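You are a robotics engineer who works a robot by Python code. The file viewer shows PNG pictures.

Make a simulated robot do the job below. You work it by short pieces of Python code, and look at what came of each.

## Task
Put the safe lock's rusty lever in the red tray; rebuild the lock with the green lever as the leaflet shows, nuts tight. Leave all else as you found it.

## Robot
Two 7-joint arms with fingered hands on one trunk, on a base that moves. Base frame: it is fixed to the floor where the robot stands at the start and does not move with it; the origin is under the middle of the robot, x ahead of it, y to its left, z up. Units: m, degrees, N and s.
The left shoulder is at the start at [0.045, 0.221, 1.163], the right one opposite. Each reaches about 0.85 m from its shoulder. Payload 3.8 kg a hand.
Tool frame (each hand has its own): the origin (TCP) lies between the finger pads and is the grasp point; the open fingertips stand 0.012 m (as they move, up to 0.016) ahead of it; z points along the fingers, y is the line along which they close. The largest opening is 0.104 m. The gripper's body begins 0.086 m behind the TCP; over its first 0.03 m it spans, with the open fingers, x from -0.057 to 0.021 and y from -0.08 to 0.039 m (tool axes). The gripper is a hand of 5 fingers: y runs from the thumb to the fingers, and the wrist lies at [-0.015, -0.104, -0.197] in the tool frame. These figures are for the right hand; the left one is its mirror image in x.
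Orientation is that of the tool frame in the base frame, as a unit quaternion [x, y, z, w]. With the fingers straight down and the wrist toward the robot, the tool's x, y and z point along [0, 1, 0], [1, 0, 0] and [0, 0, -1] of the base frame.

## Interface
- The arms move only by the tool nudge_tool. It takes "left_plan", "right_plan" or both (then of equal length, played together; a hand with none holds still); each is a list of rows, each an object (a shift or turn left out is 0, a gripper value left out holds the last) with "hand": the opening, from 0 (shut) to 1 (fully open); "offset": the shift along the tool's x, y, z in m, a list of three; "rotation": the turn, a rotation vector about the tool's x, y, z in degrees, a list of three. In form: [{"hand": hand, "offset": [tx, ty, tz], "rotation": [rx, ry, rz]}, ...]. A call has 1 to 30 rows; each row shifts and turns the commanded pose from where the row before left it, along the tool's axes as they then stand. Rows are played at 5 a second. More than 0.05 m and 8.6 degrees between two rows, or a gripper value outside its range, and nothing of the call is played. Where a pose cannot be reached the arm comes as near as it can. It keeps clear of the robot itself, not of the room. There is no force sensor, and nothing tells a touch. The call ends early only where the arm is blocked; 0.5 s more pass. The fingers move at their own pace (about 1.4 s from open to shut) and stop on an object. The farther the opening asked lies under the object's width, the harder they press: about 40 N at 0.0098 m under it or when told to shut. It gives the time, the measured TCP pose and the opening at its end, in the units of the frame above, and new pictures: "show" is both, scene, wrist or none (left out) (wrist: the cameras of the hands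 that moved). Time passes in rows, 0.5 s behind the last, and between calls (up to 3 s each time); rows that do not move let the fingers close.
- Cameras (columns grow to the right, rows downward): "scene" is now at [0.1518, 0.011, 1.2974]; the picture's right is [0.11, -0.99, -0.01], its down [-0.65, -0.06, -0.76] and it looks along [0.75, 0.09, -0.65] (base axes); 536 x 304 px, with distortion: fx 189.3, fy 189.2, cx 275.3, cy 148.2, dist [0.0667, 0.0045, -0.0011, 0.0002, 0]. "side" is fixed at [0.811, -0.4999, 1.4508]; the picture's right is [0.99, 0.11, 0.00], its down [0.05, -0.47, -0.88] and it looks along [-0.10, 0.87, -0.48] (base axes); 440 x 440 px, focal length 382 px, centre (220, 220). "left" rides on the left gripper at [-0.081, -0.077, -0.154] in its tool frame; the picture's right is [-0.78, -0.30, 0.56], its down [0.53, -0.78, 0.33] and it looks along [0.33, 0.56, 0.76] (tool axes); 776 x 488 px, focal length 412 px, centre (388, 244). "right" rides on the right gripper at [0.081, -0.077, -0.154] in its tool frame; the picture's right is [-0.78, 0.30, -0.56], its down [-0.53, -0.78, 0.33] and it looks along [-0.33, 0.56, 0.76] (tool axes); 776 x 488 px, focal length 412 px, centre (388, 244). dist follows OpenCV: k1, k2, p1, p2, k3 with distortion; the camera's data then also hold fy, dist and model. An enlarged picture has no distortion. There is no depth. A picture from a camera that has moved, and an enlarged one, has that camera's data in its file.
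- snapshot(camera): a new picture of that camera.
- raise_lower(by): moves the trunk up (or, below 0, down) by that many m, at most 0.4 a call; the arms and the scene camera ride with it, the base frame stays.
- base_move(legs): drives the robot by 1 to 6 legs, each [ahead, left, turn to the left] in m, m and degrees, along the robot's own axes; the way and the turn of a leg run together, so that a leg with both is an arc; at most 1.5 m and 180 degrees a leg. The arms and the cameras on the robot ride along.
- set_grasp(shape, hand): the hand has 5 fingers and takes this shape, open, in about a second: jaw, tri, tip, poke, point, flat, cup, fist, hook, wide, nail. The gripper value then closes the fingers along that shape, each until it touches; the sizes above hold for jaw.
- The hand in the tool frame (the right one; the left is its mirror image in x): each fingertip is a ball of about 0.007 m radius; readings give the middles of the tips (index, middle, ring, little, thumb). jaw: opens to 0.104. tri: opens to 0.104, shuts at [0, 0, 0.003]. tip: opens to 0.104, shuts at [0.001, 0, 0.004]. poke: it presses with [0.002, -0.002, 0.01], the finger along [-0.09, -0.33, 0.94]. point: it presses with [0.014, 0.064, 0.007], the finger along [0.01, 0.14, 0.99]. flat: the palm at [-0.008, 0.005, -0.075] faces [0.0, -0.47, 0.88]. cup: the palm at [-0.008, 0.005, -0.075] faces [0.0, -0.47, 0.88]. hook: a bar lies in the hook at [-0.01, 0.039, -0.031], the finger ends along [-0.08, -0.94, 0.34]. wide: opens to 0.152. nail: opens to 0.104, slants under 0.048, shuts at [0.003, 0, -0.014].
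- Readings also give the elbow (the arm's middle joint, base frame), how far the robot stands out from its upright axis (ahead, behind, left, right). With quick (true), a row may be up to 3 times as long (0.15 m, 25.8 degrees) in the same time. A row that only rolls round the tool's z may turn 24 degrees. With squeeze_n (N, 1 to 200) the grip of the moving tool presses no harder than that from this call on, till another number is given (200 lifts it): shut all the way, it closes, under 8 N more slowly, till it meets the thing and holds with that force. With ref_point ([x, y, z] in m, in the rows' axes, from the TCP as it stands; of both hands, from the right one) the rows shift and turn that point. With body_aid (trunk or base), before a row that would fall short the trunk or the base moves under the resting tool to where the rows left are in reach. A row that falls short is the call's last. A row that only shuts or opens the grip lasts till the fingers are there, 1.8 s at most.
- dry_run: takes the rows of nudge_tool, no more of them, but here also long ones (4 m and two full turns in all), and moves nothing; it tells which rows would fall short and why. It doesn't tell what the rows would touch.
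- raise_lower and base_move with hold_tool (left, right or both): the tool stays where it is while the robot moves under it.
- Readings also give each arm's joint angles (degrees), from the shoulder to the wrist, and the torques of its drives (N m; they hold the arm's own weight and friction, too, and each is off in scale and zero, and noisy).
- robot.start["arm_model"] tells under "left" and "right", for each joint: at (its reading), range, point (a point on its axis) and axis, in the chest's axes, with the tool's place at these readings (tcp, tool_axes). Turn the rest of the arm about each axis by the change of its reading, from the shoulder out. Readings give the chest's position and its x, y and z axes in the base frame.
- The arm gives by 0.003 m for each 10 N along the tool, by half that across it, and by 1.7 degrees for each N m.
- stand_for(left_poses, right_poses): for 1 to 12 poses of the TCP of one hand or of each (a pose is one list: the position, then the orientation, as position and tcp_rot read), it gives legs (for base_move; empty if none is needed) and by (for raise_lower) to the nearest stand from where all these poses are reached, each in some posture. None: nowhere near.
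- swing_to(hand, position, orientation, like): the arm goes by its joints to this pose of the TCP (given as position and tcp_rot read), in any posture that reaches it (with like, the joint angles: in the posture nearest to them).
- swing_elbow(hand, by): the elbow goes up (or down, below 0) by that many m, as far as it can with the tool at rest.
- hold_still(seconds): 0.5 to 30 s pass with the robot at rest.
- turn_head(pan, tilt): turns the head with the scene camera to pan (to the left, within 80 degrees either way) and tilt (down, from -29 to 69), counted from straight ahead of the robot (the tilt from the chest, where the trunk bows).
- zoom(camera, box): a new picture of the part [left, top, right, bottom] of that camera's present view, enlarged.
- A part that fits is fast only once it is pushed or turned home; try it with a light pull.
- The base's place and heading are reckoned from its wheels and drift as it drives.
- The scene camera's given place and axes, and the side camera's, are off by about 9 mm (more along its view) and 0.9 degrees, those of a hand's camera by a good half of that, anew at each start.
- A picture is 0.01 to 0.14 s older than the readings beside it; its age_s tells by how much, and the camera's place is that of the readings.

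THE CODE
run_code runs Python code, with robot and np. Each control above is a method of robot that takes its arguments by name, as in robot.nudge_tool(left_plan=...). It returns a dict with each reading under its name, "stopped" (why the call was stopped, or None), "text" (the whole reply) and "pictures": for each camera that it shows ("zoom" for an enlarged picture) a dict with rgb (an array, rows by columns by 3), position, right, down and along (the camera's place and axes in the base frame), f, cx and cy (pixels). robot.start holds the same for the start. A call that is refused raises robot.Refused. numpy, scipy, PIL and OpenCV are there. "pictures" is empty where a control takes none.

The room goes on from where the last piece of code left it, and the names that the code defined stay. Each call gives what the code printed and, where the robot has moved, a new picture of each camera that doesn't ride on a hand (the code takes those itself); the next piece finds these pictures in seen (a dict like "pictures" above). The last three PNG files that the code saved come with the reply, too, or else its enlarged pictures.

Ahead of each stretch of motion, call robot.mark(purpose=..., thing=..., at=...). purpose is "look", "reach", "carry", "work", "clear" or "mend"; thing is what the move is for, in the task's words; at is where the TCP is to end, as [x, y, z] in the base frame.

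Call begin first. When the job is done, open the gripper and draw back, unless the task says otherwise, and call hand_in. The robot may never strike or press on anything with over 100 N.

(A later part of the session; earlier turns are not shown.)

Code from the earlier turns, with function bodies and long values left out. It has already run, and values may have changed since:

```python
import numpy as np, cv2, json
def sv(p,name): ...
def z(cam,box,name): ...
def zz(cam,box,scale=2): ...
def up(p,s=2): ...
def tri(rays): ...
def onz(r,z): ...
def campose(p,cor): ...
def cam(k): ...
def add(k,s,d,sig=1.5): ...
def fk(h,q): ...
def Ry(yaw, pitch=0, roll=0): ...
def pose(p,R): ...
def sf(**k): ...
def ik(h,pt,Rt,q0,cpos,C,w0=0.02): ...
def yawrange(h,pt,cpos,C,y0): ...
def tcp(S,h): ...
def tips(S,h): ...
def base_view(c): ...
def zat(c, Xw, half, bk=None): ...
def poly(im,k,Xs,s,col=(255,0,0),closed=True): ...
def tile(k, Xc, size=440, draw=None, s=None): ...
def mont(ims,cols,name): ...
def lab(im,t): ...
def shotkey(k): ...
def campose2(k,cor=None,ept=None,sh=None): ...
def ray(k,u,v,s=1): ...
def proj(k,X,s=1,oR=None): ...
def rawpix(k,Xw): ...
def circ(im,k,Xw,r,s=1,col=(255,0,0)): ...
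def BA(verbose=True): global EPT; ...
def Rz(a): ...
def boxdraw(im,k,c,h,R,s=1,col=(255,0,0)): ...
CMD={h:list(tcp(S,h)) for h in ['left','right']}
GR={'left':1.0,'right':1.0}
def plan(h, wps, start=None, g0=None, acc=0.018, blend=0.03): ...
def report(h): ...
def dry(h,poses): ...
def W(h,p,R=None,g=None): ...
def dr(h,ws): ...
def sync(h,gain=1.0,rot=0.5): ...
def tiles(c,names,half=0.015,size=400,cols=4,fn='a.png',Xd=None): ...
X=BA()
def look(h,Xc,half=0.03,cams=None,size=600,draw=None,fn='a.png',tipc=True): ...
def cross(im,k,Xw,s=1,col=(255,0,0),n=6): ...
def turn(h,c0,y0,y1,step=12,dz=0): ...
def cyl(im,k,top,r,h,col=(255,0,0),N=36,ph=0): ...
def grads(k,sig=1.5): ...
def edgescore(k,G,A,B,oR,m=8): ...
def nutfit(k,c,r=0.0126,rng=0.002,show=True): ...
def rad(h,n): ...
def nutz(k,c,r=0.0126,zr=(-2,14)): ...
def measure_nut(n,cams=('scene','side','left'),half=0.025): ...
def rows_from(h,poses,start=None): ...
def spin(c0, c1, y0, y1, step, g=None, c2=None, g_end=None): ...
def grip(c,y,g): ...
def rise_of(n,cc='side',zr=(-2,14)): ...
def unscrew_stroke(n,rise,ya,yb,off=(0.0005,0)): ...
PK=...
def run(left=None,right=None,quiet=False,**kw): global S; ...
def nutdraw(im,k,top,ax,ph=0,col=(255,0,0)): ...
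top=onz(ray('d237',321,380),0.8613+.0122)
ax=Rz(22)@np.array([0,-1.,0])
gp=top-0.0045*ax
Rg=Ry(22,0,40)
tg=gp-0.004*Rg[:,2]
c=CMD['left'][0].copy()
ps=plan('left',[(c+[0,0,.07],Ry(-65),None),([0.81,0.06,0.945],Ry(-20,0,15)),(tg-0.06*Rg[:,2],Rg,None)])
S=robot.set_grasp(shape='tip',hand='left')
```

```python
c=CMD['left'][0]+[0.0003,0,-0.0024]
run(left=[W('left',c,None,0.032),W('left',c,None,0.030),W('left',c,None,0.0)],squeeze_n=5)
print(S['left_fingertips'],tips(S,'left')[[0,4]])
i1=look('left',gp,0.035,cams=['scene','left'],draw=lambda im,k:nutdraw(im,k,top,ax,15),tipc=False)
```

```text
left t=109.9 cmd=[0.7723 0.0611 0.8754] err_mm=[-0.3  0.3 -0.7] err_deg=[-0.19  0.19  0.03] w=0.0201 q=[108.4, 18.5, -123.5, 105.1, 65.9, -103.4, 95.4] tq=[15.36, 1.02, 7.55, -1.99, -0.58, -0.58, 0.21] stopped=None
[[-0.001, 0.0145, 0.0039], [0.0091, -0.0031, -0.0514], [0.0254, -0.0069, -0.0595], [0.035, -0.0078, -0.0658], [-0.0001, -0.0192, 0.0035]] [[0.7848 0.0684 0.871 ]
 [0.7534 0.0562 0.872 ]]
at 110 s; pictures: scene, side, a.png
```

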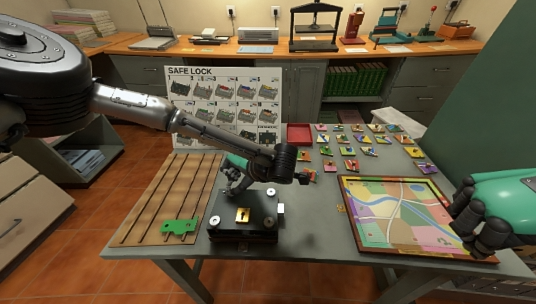

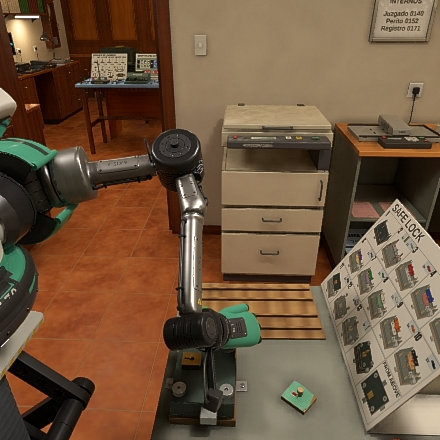

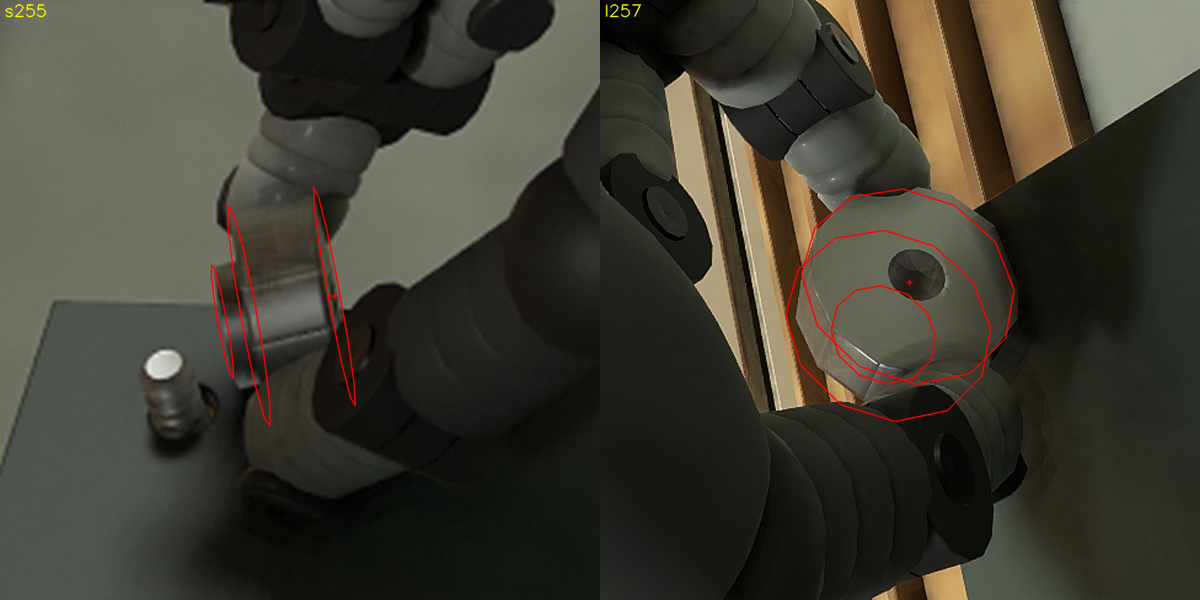

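```python
p,R=tcp(S,'left'); inh=R.T@(gp+[-.0005,0,0]-p); axh=R.T@ax; print(inh,axh)
Rp=Ry(5,0,-26); q=PK['nFL']; tp=np.array([q[0],q[1],0.8112])-Rp@inh; print(tp,Rp@axh)
c=CMD['left'][0].copy()
ps=plan('left',[(c+[0,0,.022],Rg,None,0.008),([.80,.07,.91],Ry(18,0,25),None,0.035),([tp[0],tp[1],.885],Ry(10,0,-10),None,0.035),(tp+[0,0,.025],Rp,None,0.03),(tp+[0,0,.008],Rp,None,0.008)],blend=0.012)
print(len(ps),GR); run(left=ps)
p,R=tcp(S,'left'); cen=p+R@inh; a_=R@axh
look('left',cen,0.035,draw=lambda im,k:nutdraw(im,k,cen+a_*.0045,a_,15),tipc=False);
```

```text
[ 0.0002 -0.0016  0.0018] [-0.7672 -0.0006 -0.6414]
[0.8396 0.0857 0.8129] [ 0.035  -0.4069  0.9128]
18 {'left': 0.0, 'right': np.float64(0.0)}
left t=116.2 cmd=[0.8396 0.0857 0.8209] err_mm=[-1.2  0.4 -1.6] err_deg=[-0.19  0.14 -0.04] w=0.0202 q=[97.5, 65.1, -120.6, 111.4, 38.0, -26.0, 94.1] tq=[12.15, 0.47, 9.46, 0.46, -0.47, 0.42, 0.2] stopped=None
at 117 s; pictures: scene, side, a.png
```

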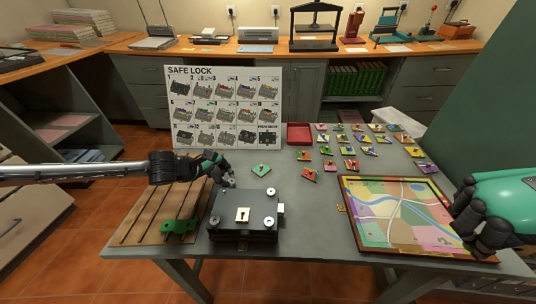

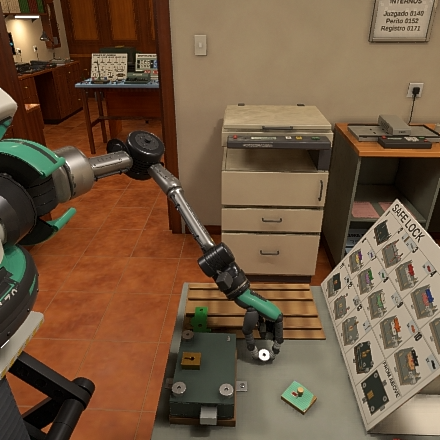

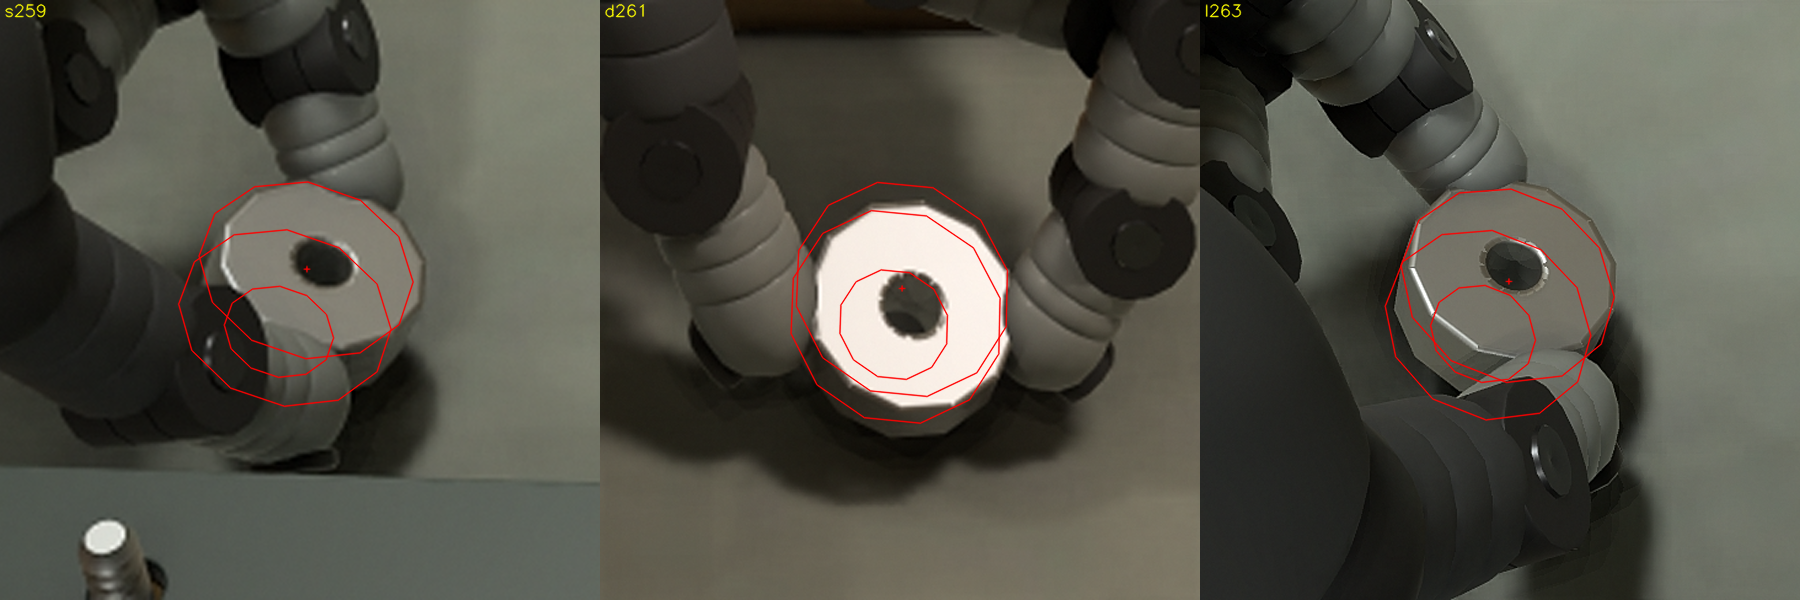

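```python
c=CMD['left'][0]+[0,0,-0.0068]
run(left=plan('left',[(c,None,None,0.004)])+[W('left',c,None,0.036)],squeeze_n=5)
n=X['nFR'].copy()
robot.mark(purpose='reach',thing='far right nut',at=[float(n[0]),float(n[1]),0.873])
ps=plan('left',[(c+[0,0.006,.03],Rp,0.04,0.015),([.83,.06,.91],Ry(-35),0.05),([.80,0.0,.93],Ry(-125),0.07),(n+[0,0,.035],Ry(-210),0.09)],blend=0.02)
print(len(ps))
dr('left',ps[2::3]+[W('left',n,Ry(-210))]+[W('left',n,Ry(y)) for y in range(-185,66,25)]+[W('left',n,Ry(y)) for y in range(20,-211,-46)])
```

```text
left t=120.5 cmd=[0.8396 0.0857 0.8141] err_mm=[-0.8 -1.6 -1.8] err_deg=[-0.09  0.08  0.05] w=0.0364 q=[96.2, 64.6, -120.2, 110.5, 36.8, -25.6, 95.0] tq=[12.45, 0.84, 9.09, 0.29, -0.38, 0.45, 0.15] stopped=None
32
   every row is in reach
at 121 s; pictures: scene, side
```

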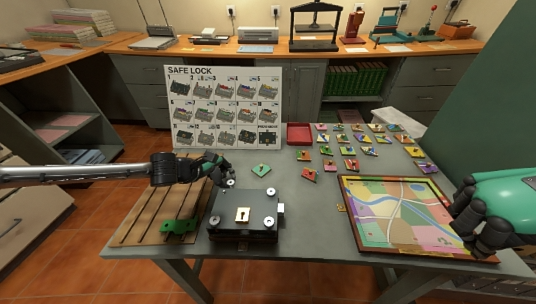

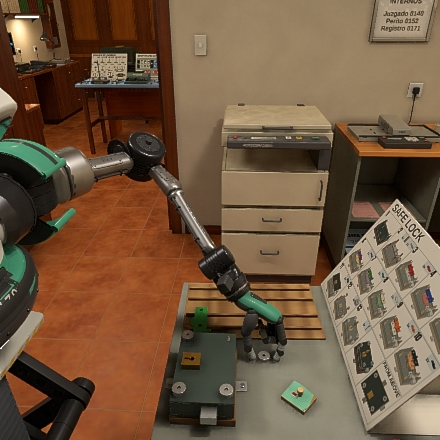

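```python
run(left=ps)
S=robot.set_grasp(shape='tri',hand='left'); GR['left']=1.0
c=np.array([n[0]+.0003,n[1],0.8738])
run(left=plan('left',[(n+[0,0,.022],None,0.05,0.004),(c,None,0.036,0.008)]))
rad('left',n)
ims=measure_nut(n,('side','left'))
m=np.array([*PK['nFL'],0.8139]); k=zat('side',m,0.025); im=tile(k,m,500); cyl(im,k,m,.0126,.009); ims.append(lab(im,k))
mont(ims,3,'a.png')
```

```text
left t=130.2 cmd=[ 0.7706 -0.0523  0.9089] err_mm=[-0.3 -0.7 -0.3] err_deg=[-0.17  0.3   0.  ] w=0.0906 q=[99.7, 10.3, -104.0, 70.1, 115.6, -110.6, -149.6] tq=[17.43, 0.96, 7.97, -1.91, 0.45, -0.42, 0.22] stopped=None
left t=133.2 cmd=[ 0.7709 -0.0523  0.8738] err_mm=[-0.6 -2.8 -0.8] err_deg=[-0.21  0.14  0.26] w=0.0373 q=[97.2, 9.0, -106.6, 68.2, 114.3, -107.3, -151.0] tq=[17.38, 0.94, 7.84, -1.33, 0.32, -0.42, 0.2] stopped=None
radii [24.9 26.8 28.1] z rel top [-4.7 -5.1 -4.4]
side d265 rise,phase,dx,dy [-0.21  3.23 -0.04  0.23] 0.361
left l267 rise,phase,dx,dy [-2.04  3.36 -1.43  0.65] 0.351
at 135 s; pictures: scene, side, a.png
```

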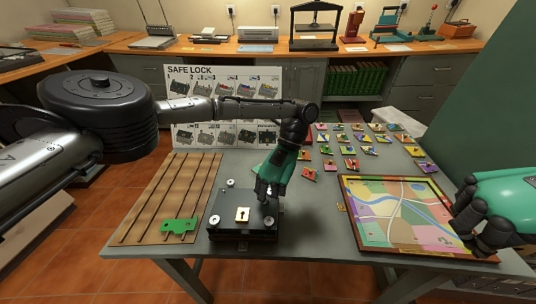

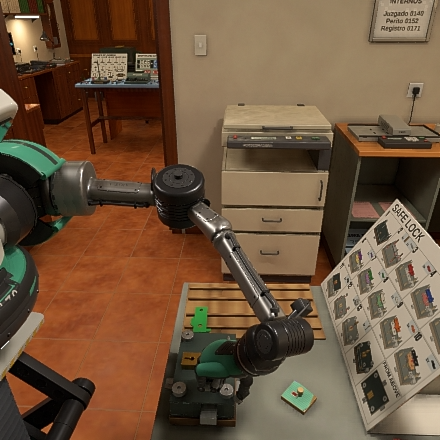

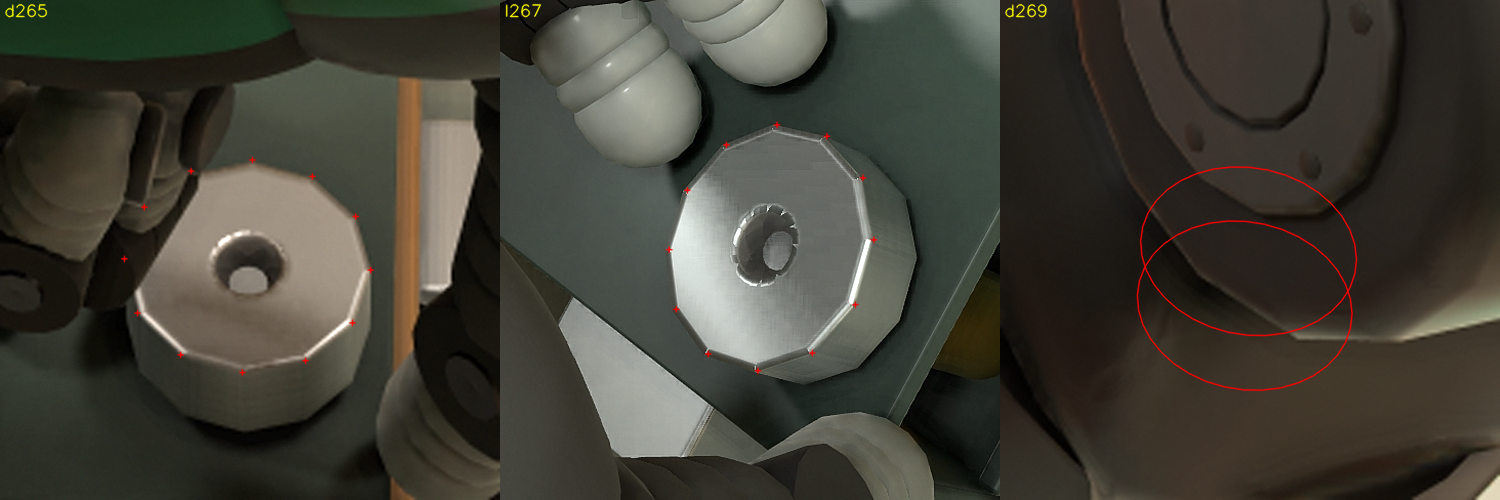

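```python
robot.mark(purpose='work',thing='far right nut',at=[float(n[0]),float(n[1]),0.874])
c=np.array([n[0]+.0005,n[1]+.002,0.8738])
run(left=grip(c,-210,0.030)+grip(c,-210,0.0),squeeze_n=10); rad('left',n)
k=zat('left',n,0.025); tile(k,n,500); x,sc,i0=nutfit(k,n,rng=.0024); print(x,sc)
c1=c+[0,-.001,0]
run(left=turn('left',c1,-210,-170,step=8)); rad('left',n)
k=zat('left',n,0.025); tile(k,n,500); x,sc,i1=nutfit(k,n,rng=.0024); print(x,sc)
mont([i0,i1]+measure_nut(n,('side',)),3,'a.png')
```

```text
left t=137.3 cmd=[ 0.7711 -0.0503  0.8738] err_mm=[-1.1 -0.9 -0.9] err_deg=[-0.21  0.14  0.26] w=0.0142 q=[97.2, 9.3, -106.5, 68.5, 114.1, -107.2, -151.0] tq=[17.08, 1.12, 7.53, -1.16, 0.42, -0.53, 0.19] stopped=None
radii [14.2 13.7 17.7] z rel top [-4.8 -3.6 -4.3]
[-0.6764  1.3393  5.9576] 0.30581349828121956
left t=140.1 cmd=[ 0.7711 -0.0513  0.8738] err_mm=[-0.9  0.  -1. ] err_deg=[-0.09  0.07  0.39] w=0.0137 q=[94.9, 18.5, -103.0, 70.3, 125.1, -94.8, -120.2] tq=[17.0, 0.91, 8.5, -1.3, 0.54, -0.06, 0.12] stopped=None
radii [13.1 12.8 17.6] z rel top [-4.3 -3.7 -3.6]
[-0.9542  0.5377  3.2028] 0.29943798600944177
side d275 rise,phase,dx,dy [-1.83 22.47  0.27  0.02] 0.191
at 141 s; pictures: scene, side, a.png
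```

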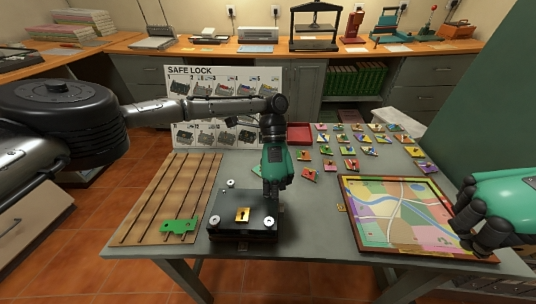

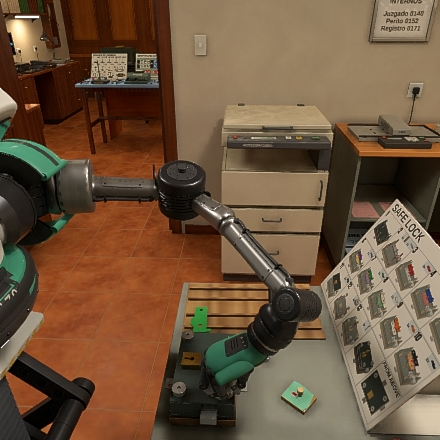

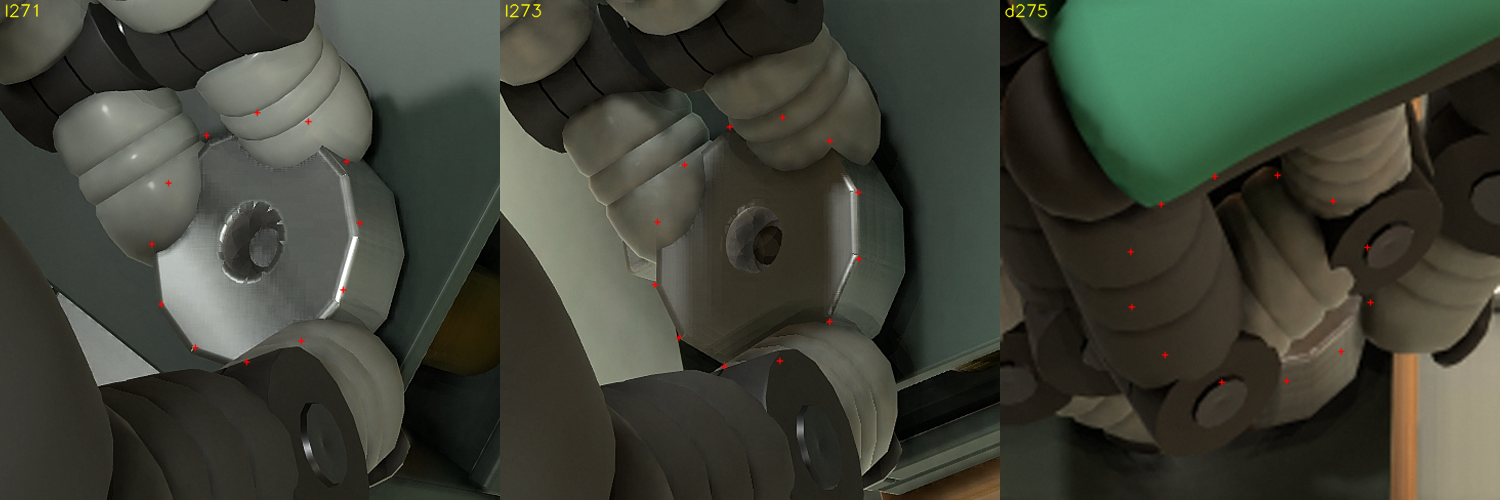

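```python
run(left=turn('left',c1,-170,-155,step=8)); rad('left',n)
k=zat('left',n,0.025); tile(k,n,500); x,sc,i1=nutfit(k,n,r=.0124,rng=.0024); print(x,sc)
mont([i1]+look('left',n,0.025,cams=['side','scene'],size=500,fn=None,tipc=False),3,'a.png')
```

```text
left t=141.9 cmd=[ 0.7711 -0.0513  0.8738] err_mm=[0.7 0.2 0. ] err_deg=[ 0.1  -0.06 -0.09] w=0.0134 q=[94.1, 23.5, -101.3, 74.6, 126.4, -87.9, -108.4] tq=[17.52, 1.38, 9.54, -1.01, 0.78, -0.21, 0.17] stopped=None
radii [12.  11.7 18.6] z rel top [-3.5 -4.6 -1.2]
[-0.682  -1.341  20.3276] 0.3282396590030515
at 143 s; pictures: scene, side, a.png
```

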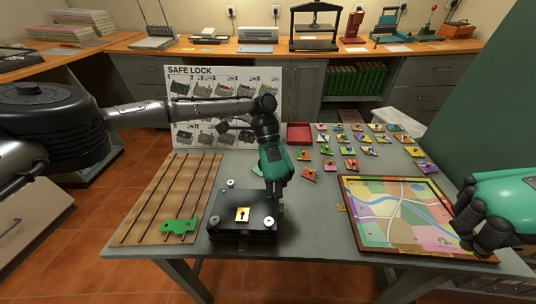

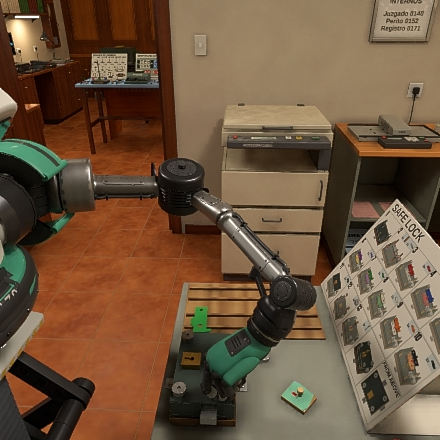

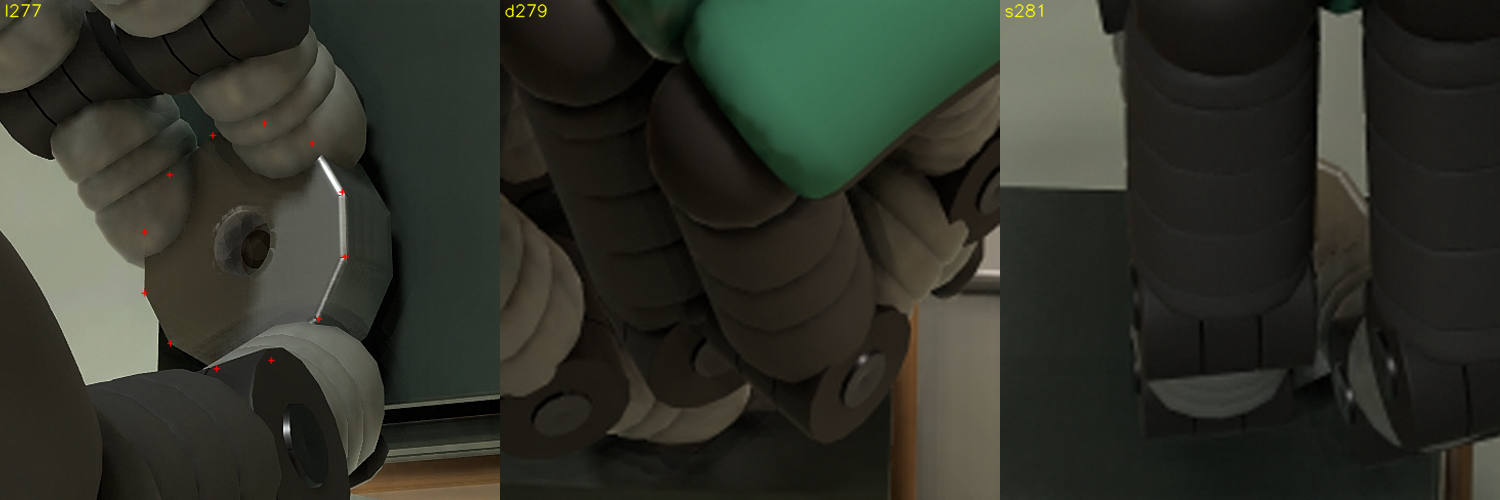

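```python
c=np.array([n[0]+.0005,n[1]+.0005,0.8743])
run(left=spin(None,c,-155,65,16),squeeze_n=8); rad('left',n)
x,sc,im=rise_of(n); print('rise',x,sc); ims=[im]
def unscrew_stroke(n,rise,ya,yb,off=(0.0005,0.0005),pull=True,yfrom=None):
    c=np.array([n[0]+off[0],n[1]+off[1],0.8738+rise/1000]); yf=yb if yfrom is None else yfrom
    run(left=grip(CMD['left'][0],yf,0.036)+spin(None,c,yf,ya,23,g=0.038,g_end=0.032)+grip(c,ya,0),squeeze_n=8)
    run(left=spin(None,c+[0,0,.0005],ya,yb,16,c2=c+[0,0,.0032 if pull else .0008]))
rise=0.74
for i in range(2):
    unscrew_stroke(n,rise,-210,65,pull=False); rad('left',n); rise+=0.76
    x,sc,im=rise_of(n); print('rise',x,sc); ims.append(im)
mont(ims+look('left',n,0.03,cams=['left'],size=500,fn=None,tipc=False),4,'a.png')
```

```text
left t=148.8 cmd=[ 0.7711 -0.0518  0.8743] err_mm=[-0.3  0.7  0.4] err_deg=[-0.07 -0.34 -0.07] w=0.014 q=[98.8, 15.7, -106.6, 101.3, 70.3, -106.3, 150.9] tq=[14.55, -0.22, 8.62, -0.3, 0.3, -0.37, 0.05] stopped=None
radii [14.6 15.1 17.1] z rel top [-3.3 -2.1 -1.8]
rise [ 0.7895 22.6237 -0.0469  0.032 ] 0.23455634948905207
left t=155.9 cmd=[ 0.7711 -0.0518  0.8745] err_mm=[-0.   0.4 -0.6] err_deg=[-0.02  0.26  0.1 ] w=0.0176 q=[97.6, 8.8, -107.4, 68.1, 114.7, -107.0, -151.3] tq=[17.44, 0.6, 8.06, -1.85, 0.27, -0.43, 0.2] stopped=None
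left t=160.3 cmd=[ 0.7711 -0.0518  0.8753] err_mm=[ 0.5 -0.1 -1.2] err_deg=[-0.02 -0.11  0.4 ] w=0.0171 q=[99.1, 15.5, -106.8, 101.1, 71.0, -106.3, 151.1] tq=[14.14, -0.11, 8.0, -0.17, 0.38, -0.22, 0.11] stopped=None
radii [17.7 16.8 15.4] z rel top [-3.7 -2.8 -1.3]
rise [ 1.518  27.6565 -0.098   0.0327] 0.2667286937597554
left t=166.9 cmd=[ 0.7711 -0.0518  0.8753] err_mm=[-0.   0.6 -0.2] err_deg=[-0.16  0.04  0.16] w=0.0173 q=[96.7, 9.5, -105.6, 68.5, 113.3, -107.8, -150.7] tq=[17.22, 0.17, 8.03, -1.85, 0.37, -0.43, 0.13] stopped=None
left t=171.3 cmd=[ 0.7711 -0.0518  0.8761] err_mm=[-0.3  1.   0.1] err_deg=[ 0.06 -0.25  0.18] w=0.0165 q=[99.0, 15.5, -106.3, 101.1, 70.8, -106.8, 150.9] tq=[14.8, 0.84, 8.44, -0.94, -0.56, -0.29, 0.18] stopped=None
radii [17.7 18.8 14.8] z rel top [-1.6 -1.3 -1.1]
rise [ 2.24   25.6347 -0.089   0.0212] 0.27535849434841897
at 172 s; pictures: scene, side, a.png
```

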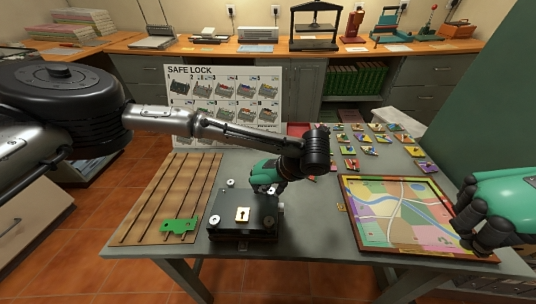

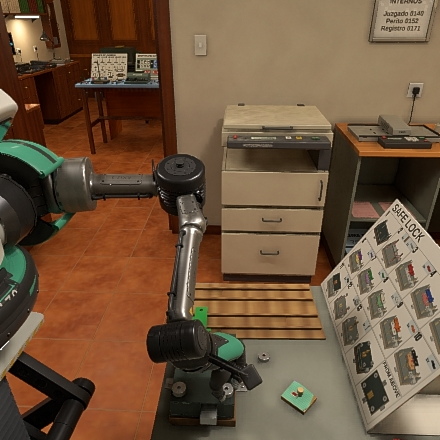

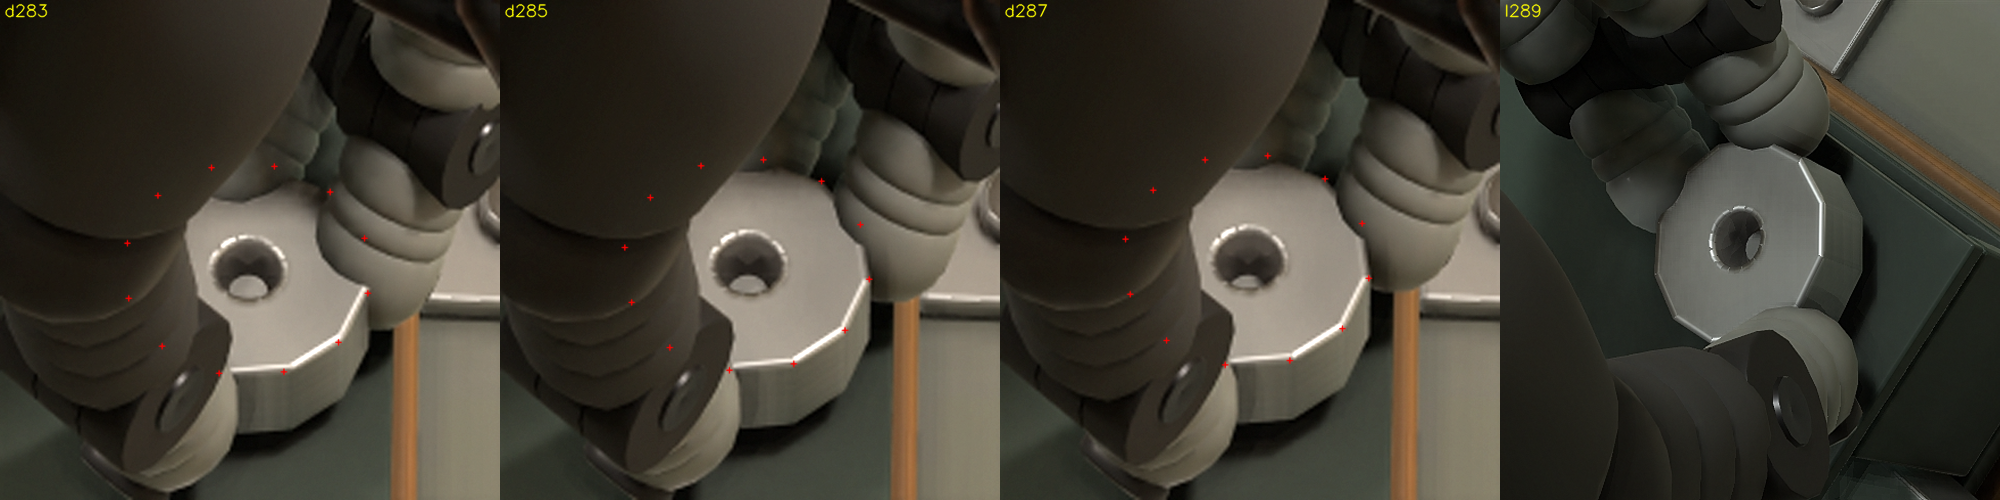

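```python
c=np.array([n[0]+.0005,n[1]+.0005,0.8738+.0023])
dr('left',spin(None,c,65,-217,23)+[W('left',c,Ry(y)) for y in (-170,-120,-70,-20,30,55,72)])
```

```text
every row is in reach
at 174 s; pictures: scene, side
```

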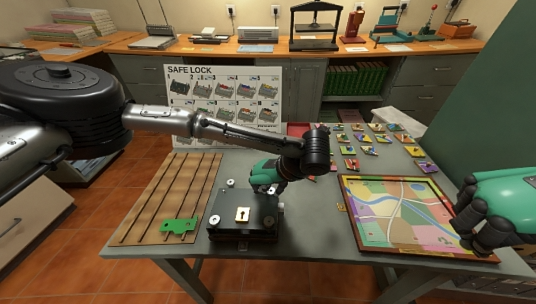

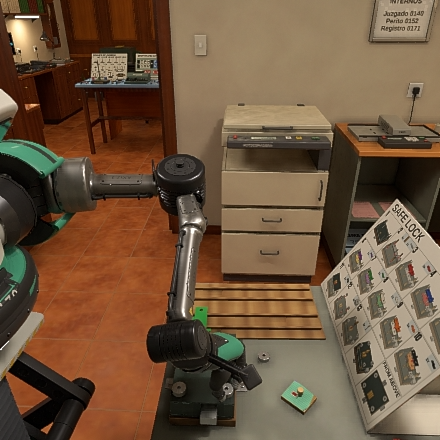

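```python
unscrew_stroke(n,2.24,-217,72,pull=True,yfrom=65); rad('left',n)
x,sc,im=rise_of(n); print('rise',x,sc)
mont([im]+look('left',n,0.03,cams=['left'],size=500,fn=None,tipc=False),2,'a.png')
```

```text
left t=182.3 cmd=[ 0.7711 -0.0518  0.876 ] err_mm=[ 0.6  0.5 -0.1] err_deg=[0.05 0.15 0.39] w=0.0183 q=[97.0, 8.5, -105.9, 69.3, 110.6, -109.1, -155.8] tq=[16.95, 0.26, 7.93, -1.84, 0.21, -0.47, 0.14] stopped=None
left t=186.9 cmd=[ 0.7711 -0.0518  0.8792] err_mm=[ 0.2  1.  -1.2] err_deg=[-0.15 -0.21  0.39] w=0.0183 q=[100.1, 13.9, -107.4, 97.9, 75.8, -106.9, 156.1] tq=[14.73, 0.84, 7.6, -1.42, -0.27, -0.71, 0.1] stopped=None
radii [17.8 19.1 16. ] z rel top [0.2 0.3 1.6]
rise [ 5.4202 22.2097 -0.1604  0.0164] 0.21230668200268563
at 188 s; pictures: scene, side, a.png
```

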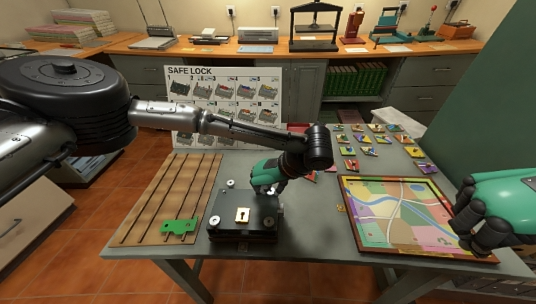

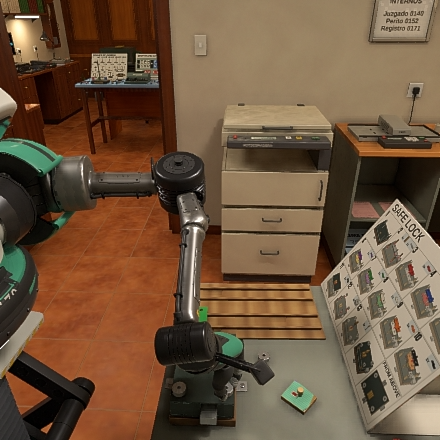

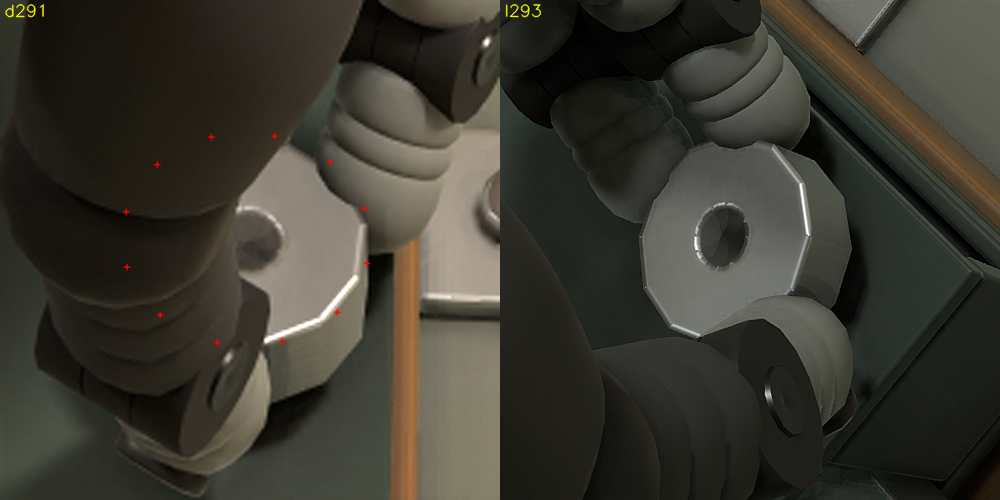

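```python
def park_nut(name,yaw,y0,label,mid=None,zrel=0.8150):
    q=PK[name]; robot.mark(purpose='carry',thing=label,at=[float(q[0]),float(q[1]),zrel])
    c=CMD['left'][0].copy(); assert GR['left']==0
    ps=plan('left',[(c+[0,0,.011],None,None,0.005),(c+[0,0,.022],Ry(y0+(yaw-y0)*.05),None,0.02),([q[0],q[1],0.897] if mid is None else mid,Ry(y0+(yaw-y0)*.65)),([q[0],q[1],0.835],Ry(yaw),None,0.03),([q[0],q[1],zrel],Ry(yaw),None,0.007)],blend=0.012)
    assert all(g==0 for _,_,g in ps)
    run(left=ps)
    m=np.array([q[0],q[1],0.8138])
    return look('left',m,0.03,size=500,fn='a.png',tipc=False,draw=lambda im,k:cyl(im,k,m,.0124,.009))
park_nut('nFR',-65,72,'far right nut');
```

```text
left t=194.2 cmd=[ 0.842 -0.075  0.815] err_mm=[-0.4  0.8 -0.8] err_deg=[0.11 0.02 0.54] w=0.0171 q=[98.0, 33.2, -117.1, 91.1, 99.4, -27.0, -13.4] tq=[16.29, 0.38, 9.41, -1.31, -0.01, 0.76, 0.23] stopped=None
at 195 s; pictures: scene, side, a.png
```

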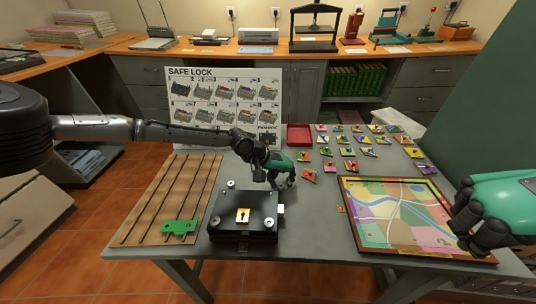

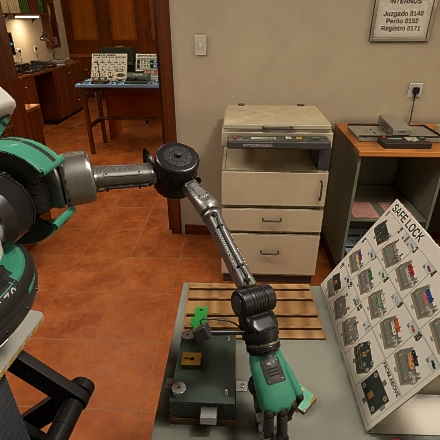

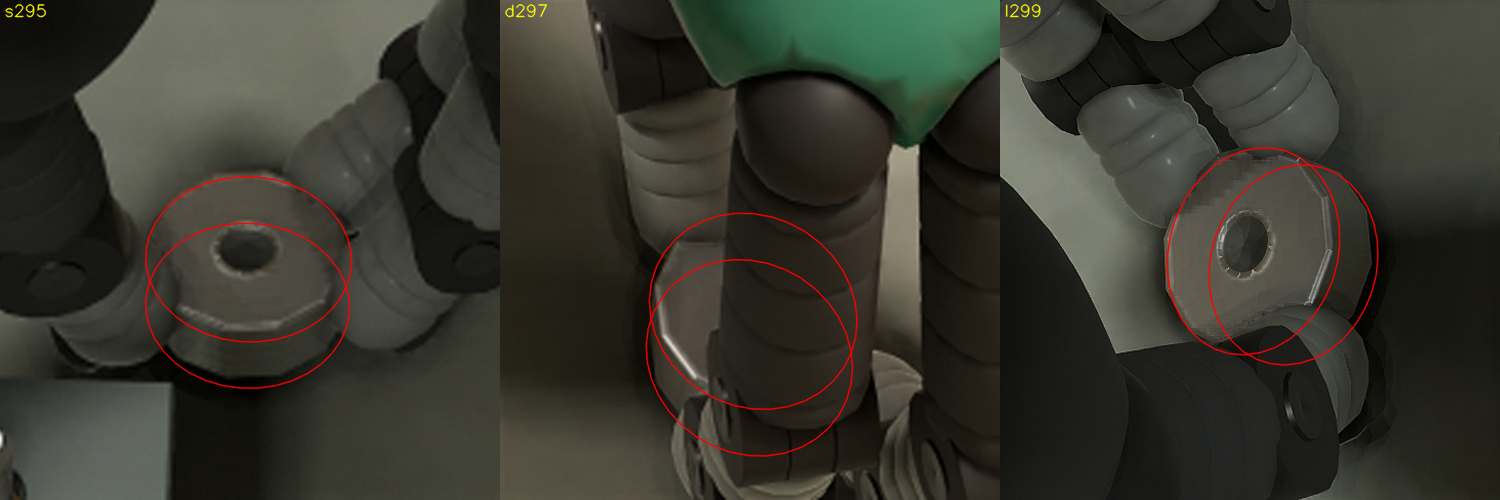

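```python
def release_and_go(name,ya,label,y0,hover=0.012):
    global n
    c=CMD['left'][0]+[0,0,-0.0007]; n=X[name].copy()
    ps=[W('left',c,None,0.0),W('left',c,None,0.034)]
    ps+=plan('left',[(c+[0,0,.03],Ry(y0-5),0.034,0.02),([c[0],c[1],.90],Ry(y0+(ya-y0)*.35),0.034),([n[0],n[1],.905],Ry(y0+(ya-y0)*.93),0.034),([n[0]+.0003,n[1]+.0005,0.8738+hover],Ry(ya),0.034,0.012)],start=(c,CMD['left'][1]),g0=0.034/.104,blend=0.015)
    return ps
ps=release_and_go('nNR',-225,'near right nut',-65); print(len(ps))
c=np.array([n[0],n[1],0.8738])
dr('left',ps[2::3]+[W('left',c,Ry(y)) for y in (-225,-190,-150,-110,-70,-30,0,20,40,55,20,-20,-70,-120,-170,-225)])
```

```text
28
   every row is in reach
at 197 s; pictures: scene, side
```

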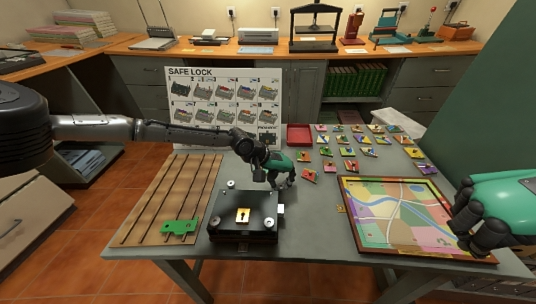

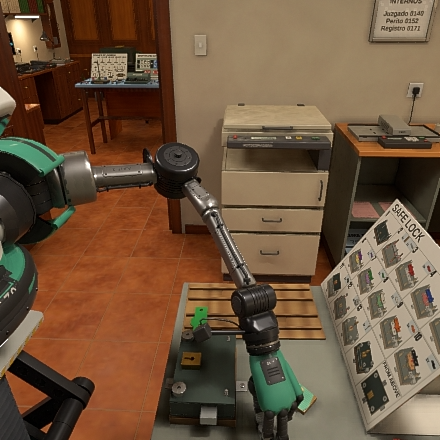

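```python
robot.mark(purpose='clear',thing='far right nut',at=[0.842,-0.075,0.815])
run(left=ps[:2])
robot.mark(purpose='reach',thing='near right nut',at=[float(n[0]),float(n[1]),0.874])
run(left=ps[2:])
k=zat('left',n,0.025); tile(k,n,500); x,sc,i1=nutfit(k,n,r=.0124,rng=.0024); print(x,sc)
m=np.array([*PK['nFR'],0.8138]); k=zat('scene',m,0.025); im=tile(k,m,500); cyl(im,k,m,.0124,.009)
mont([i1,im]+look('left',n,0.04,cams=['side','scene'],size=500,fn=None),4,'a.png')
```

```text
left t=198.4 cmd=[ 0.842  -0.075   0.8143] err_mm=[-0.6  0.8  0.2] err_deg=[0.   0.   0.65] w=0.0335 q=[98.0, 33.2, -117.1, 91.1, 99.4, -27.0, -13.3] tq=[16.4, 0.68, 9.48, -1.2, 0.07, 0.67, 0.17] stopped=None
left t=204.1 cmd=[ 0.6873 -0.0571  0.8858] err_mm=[ 0.4 -1.4 -0.4] err_deg=[-0.19  0.17  0.28] w=0.0337 q=[99.2, 14.1, -105.4, 93.2, 112.0, -105.8, -145.7] tq=[15.14, 0.5, 8.33, -0.7, 0.36, -0.46, 0.18] stopped=None
[-0.4637  1.2628  4.4828] 0.42738929378369694
at 206 s; pictures: scene, side, a.png
```

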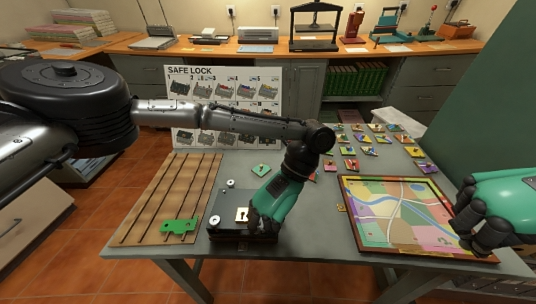

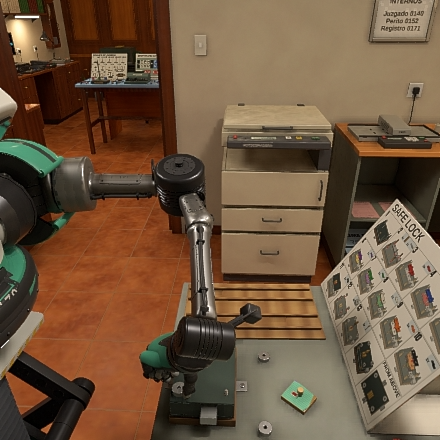

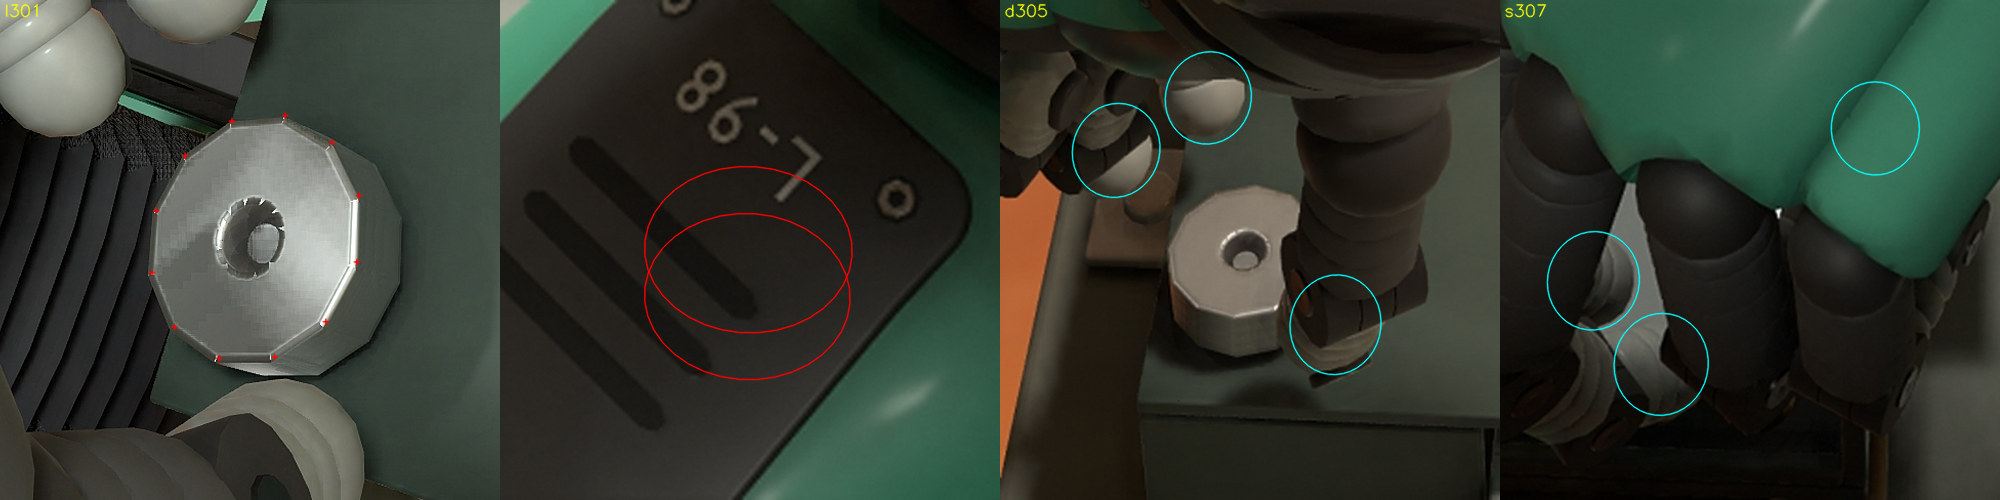

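```python
robot.mark(purpose='work',thing='near right nut',at=[float(n[0]),float(n[1]),0.874])
c=np.array([n[0],n[1]+.0018,0.8742])
run(left=plan('left',[(c,None,0.032,0.006)])+grip(c,-225,0.0),squeeze_n=9); rad('left',n)
c1=np.array([n[0]+.0003,n[1]+.0005,0.8743])
run(left=turn('left',c1,-225,-205,step=8)[:-1]+spin(None,c1,-208.333333,55,16)); rad('left',n)
x,sc,im=rise_of(n); print('rise',x,sc)
k=zat('left',n,0.025); tile(k,n,500); x,sc,i1=nutfit(k,n+[0,0,.00075],r=.0124,rng=.0024); print(x,sc)
mont([im,i1],2,'a.png')
```

```text
left t=208.2 cmd=[ 0.687  -0.0558  0.8742] err_mm=[-0.9 -1.6  0.8] err_deg=[-0.09  0.21  0.18] w=0.0165 q=[98.1, 14.0, -106.0, 92.9, 110.8, -105.1, -146.1] tq=[15.93, 0.97, 9.1, -1.07, 0.15, -0.26, 0.17] stopped=None
radii [17.1 16.9 18.5] z rel top [-2.6 -4.4 -2.1]
left t=212.9 cmd=[ 0.6873 -0.0571  0.8743] err_mm=[-0.9  0.2 -0.9] err_deg=[-0.18 -0.18  0.2 ] w=0.0154 q=[94.5, 18.4, -103.9, 119.6, 66.0, -112.7, 156.5] tq=[12.96, -0.39, 8.02, -0.02, -0.3, 0.19, 0.23] stopped=None
radii [16.4 17.3 17.7] z rel top [-4.2 -4.6 -3.9]
rise [ 0.992  12.0592 -0.0889  0.0293] 0.2812033338219815
[ 0.5524  0.5897 14.3292] 0.4439080630037069
at 214 s; pictures: scene, side, a.png
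```

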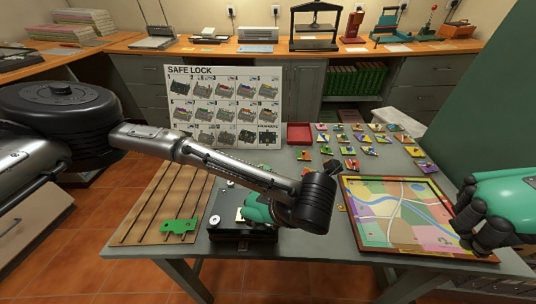

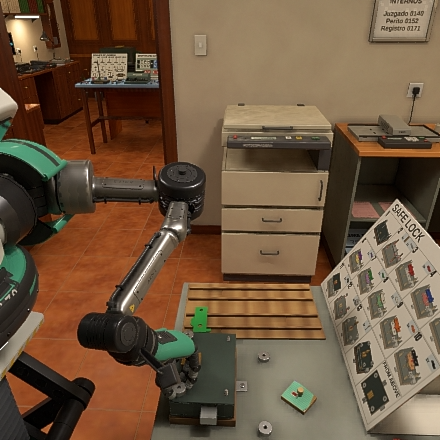

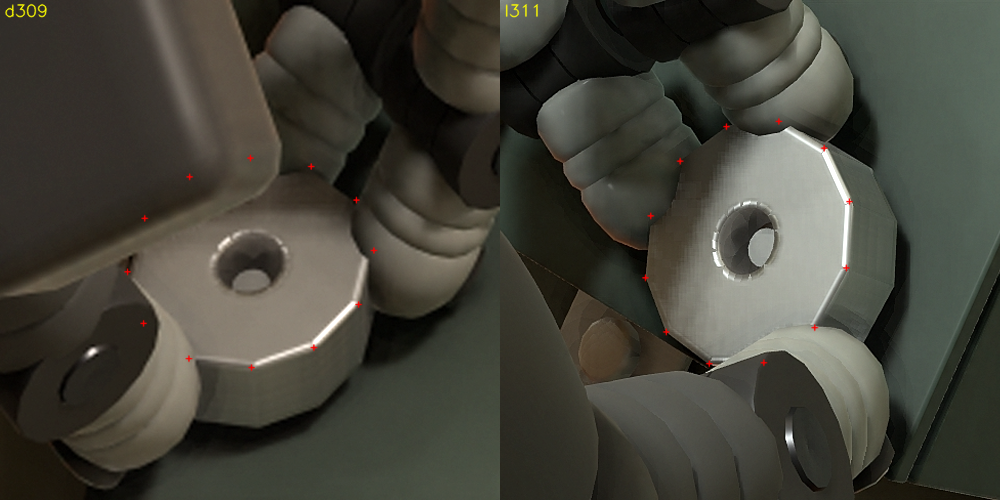

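```python
def unscrew_stroke(n,rise,ya,yb,off=(0.0003,0.0005),pull=True,yfrom=None,g=0.034,back=21):
    c=np.array([n[0]+off[0],n[1]+off[1],0.8740+rise/1000]); yf=yb if yfrom is None else yfrom
    run(left=grip(CMD['left'][0],yf,g)+spin(None,c,yf,ya,back,g=g,g_end=0.031)+grip(c,ya,0),squeeze_n=8)
    run(left=spin(None,c+[0,0,.0005],ya,yb,16,c2=c+[0,0,.0032 if pull else .0008]))
ims=[]; rise=0.78; last=0.99
for i in range(3):
    unscrew_stroke(n,rise,-225,55,pull=(i==2)); rad('left',n); rise+=0.77
    x,sc,im=rise_of(n); print('rise',x,sc); ims.append(im)
    if x[0]-last<0.5: break
    last=x[0]
mont(ims+look('left',n,0.03,cams=['left'],size=500,fn=None,tipc=False),4,'a.png')
```

```text
left t=222.3 cmd=[ 0.6873 -0.0571  0.8748] err_mm=[-0.9  0.3 -2. ] err_deg=[0.21 0.09 0.54] w=0.0169 q=[102.9, 12.1, -111.4, 92.5, 115.3, -101.2, -147.6] tq=[15.06, 0.82, 8.54, -2.21, 0.19, -0.28, 0.14] stopped=None
left t=226.8 cmd=[ 0.6873 -0.0571  0.8756] err_mm=[-0.2 -0.6 -1.1] err_deg=[-0.32 -0.26  0.56] w=0.016 q=[101.0, 16.4, -109.0, 119.3, 71.0, -107.0, 159.0] tq=[12.86, 0.05, 8.48, -1.46, -0.94, 0.15, 0.24] stopped=None
radii [16.5 16.1 17.9] z rel top [-2.8 -4.  -2.7]
rise [ 1.7942 23.7237 -0.1175 -0.0075] 0.2769799696304182
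left t=234.4 cmd=[ 0.6873 -0.0571  0.8756] err_mm=[-1.2  1.2 -0.5] err_deg=[0.06 0.15 0.28] w=0.0187 q=[102.6, 12.2, -111.2, 92.5, 115.0, -101.2, -147.6] tq=[15.86, 0.64, 9.17, -1.71, 0.16, -0.19, 0.19] stopped=None
left t=238.8 cmd=[ 0.6873 -0.0571  0.8764] err_mm=[ 0.4  0.7 -0.2] err_deg=[-0.18 -0.18  0.56] w=0.0169 q=[100.8, 16.5, -108.9, 119.3, 71.0, -107.2, 159.0] tq=[12.82, 0.28, 8.23, -0.42, -0.36, -0.16, 0.16] stopped=None
radii [17.5 16.7 17.2] z rel top [-1.1 -2.1  1.2]
rise [ 2.5722 27.7731 -0.1106  0.0263] 0.2802083704532527
left t=246.4 cmd=[ 0.6873 -0.0571  0.8763] err_mm=[-0.7 -1.7  0.1] err_deg=[-0.15  0.06  0.39] w=0.0165 q=[102.9, 12.4, -110.9, 92.9, 115.2, -101.2, -147.5] tq=[15.21, 0.76, 8.43, -1.24, 0.49, -0.53, 0.19] stopped=None
left t=250.8 cmd=[ 0.6873 -0.0571  0.8795] err_mm=[ 0.3 -0.9 -1.1] err_deg=[-0.03 -0.47  0.34] w=0.0155 q=[101.1, 16.3, -108.6, 119.5, 71.2, -107.7, 159.1] tq=[13.58, 0.61, 8.46, -1.48, -0.84, -0.5, 0.22] stopped=None
radii [18.6 17.  17.6] z rel top [0.5 1.1 2.1]
rise [4.4266 4.5772 0.113  0.0372] 0.26657107780633016
at 252 s; pictures: scene, side, a.png
```

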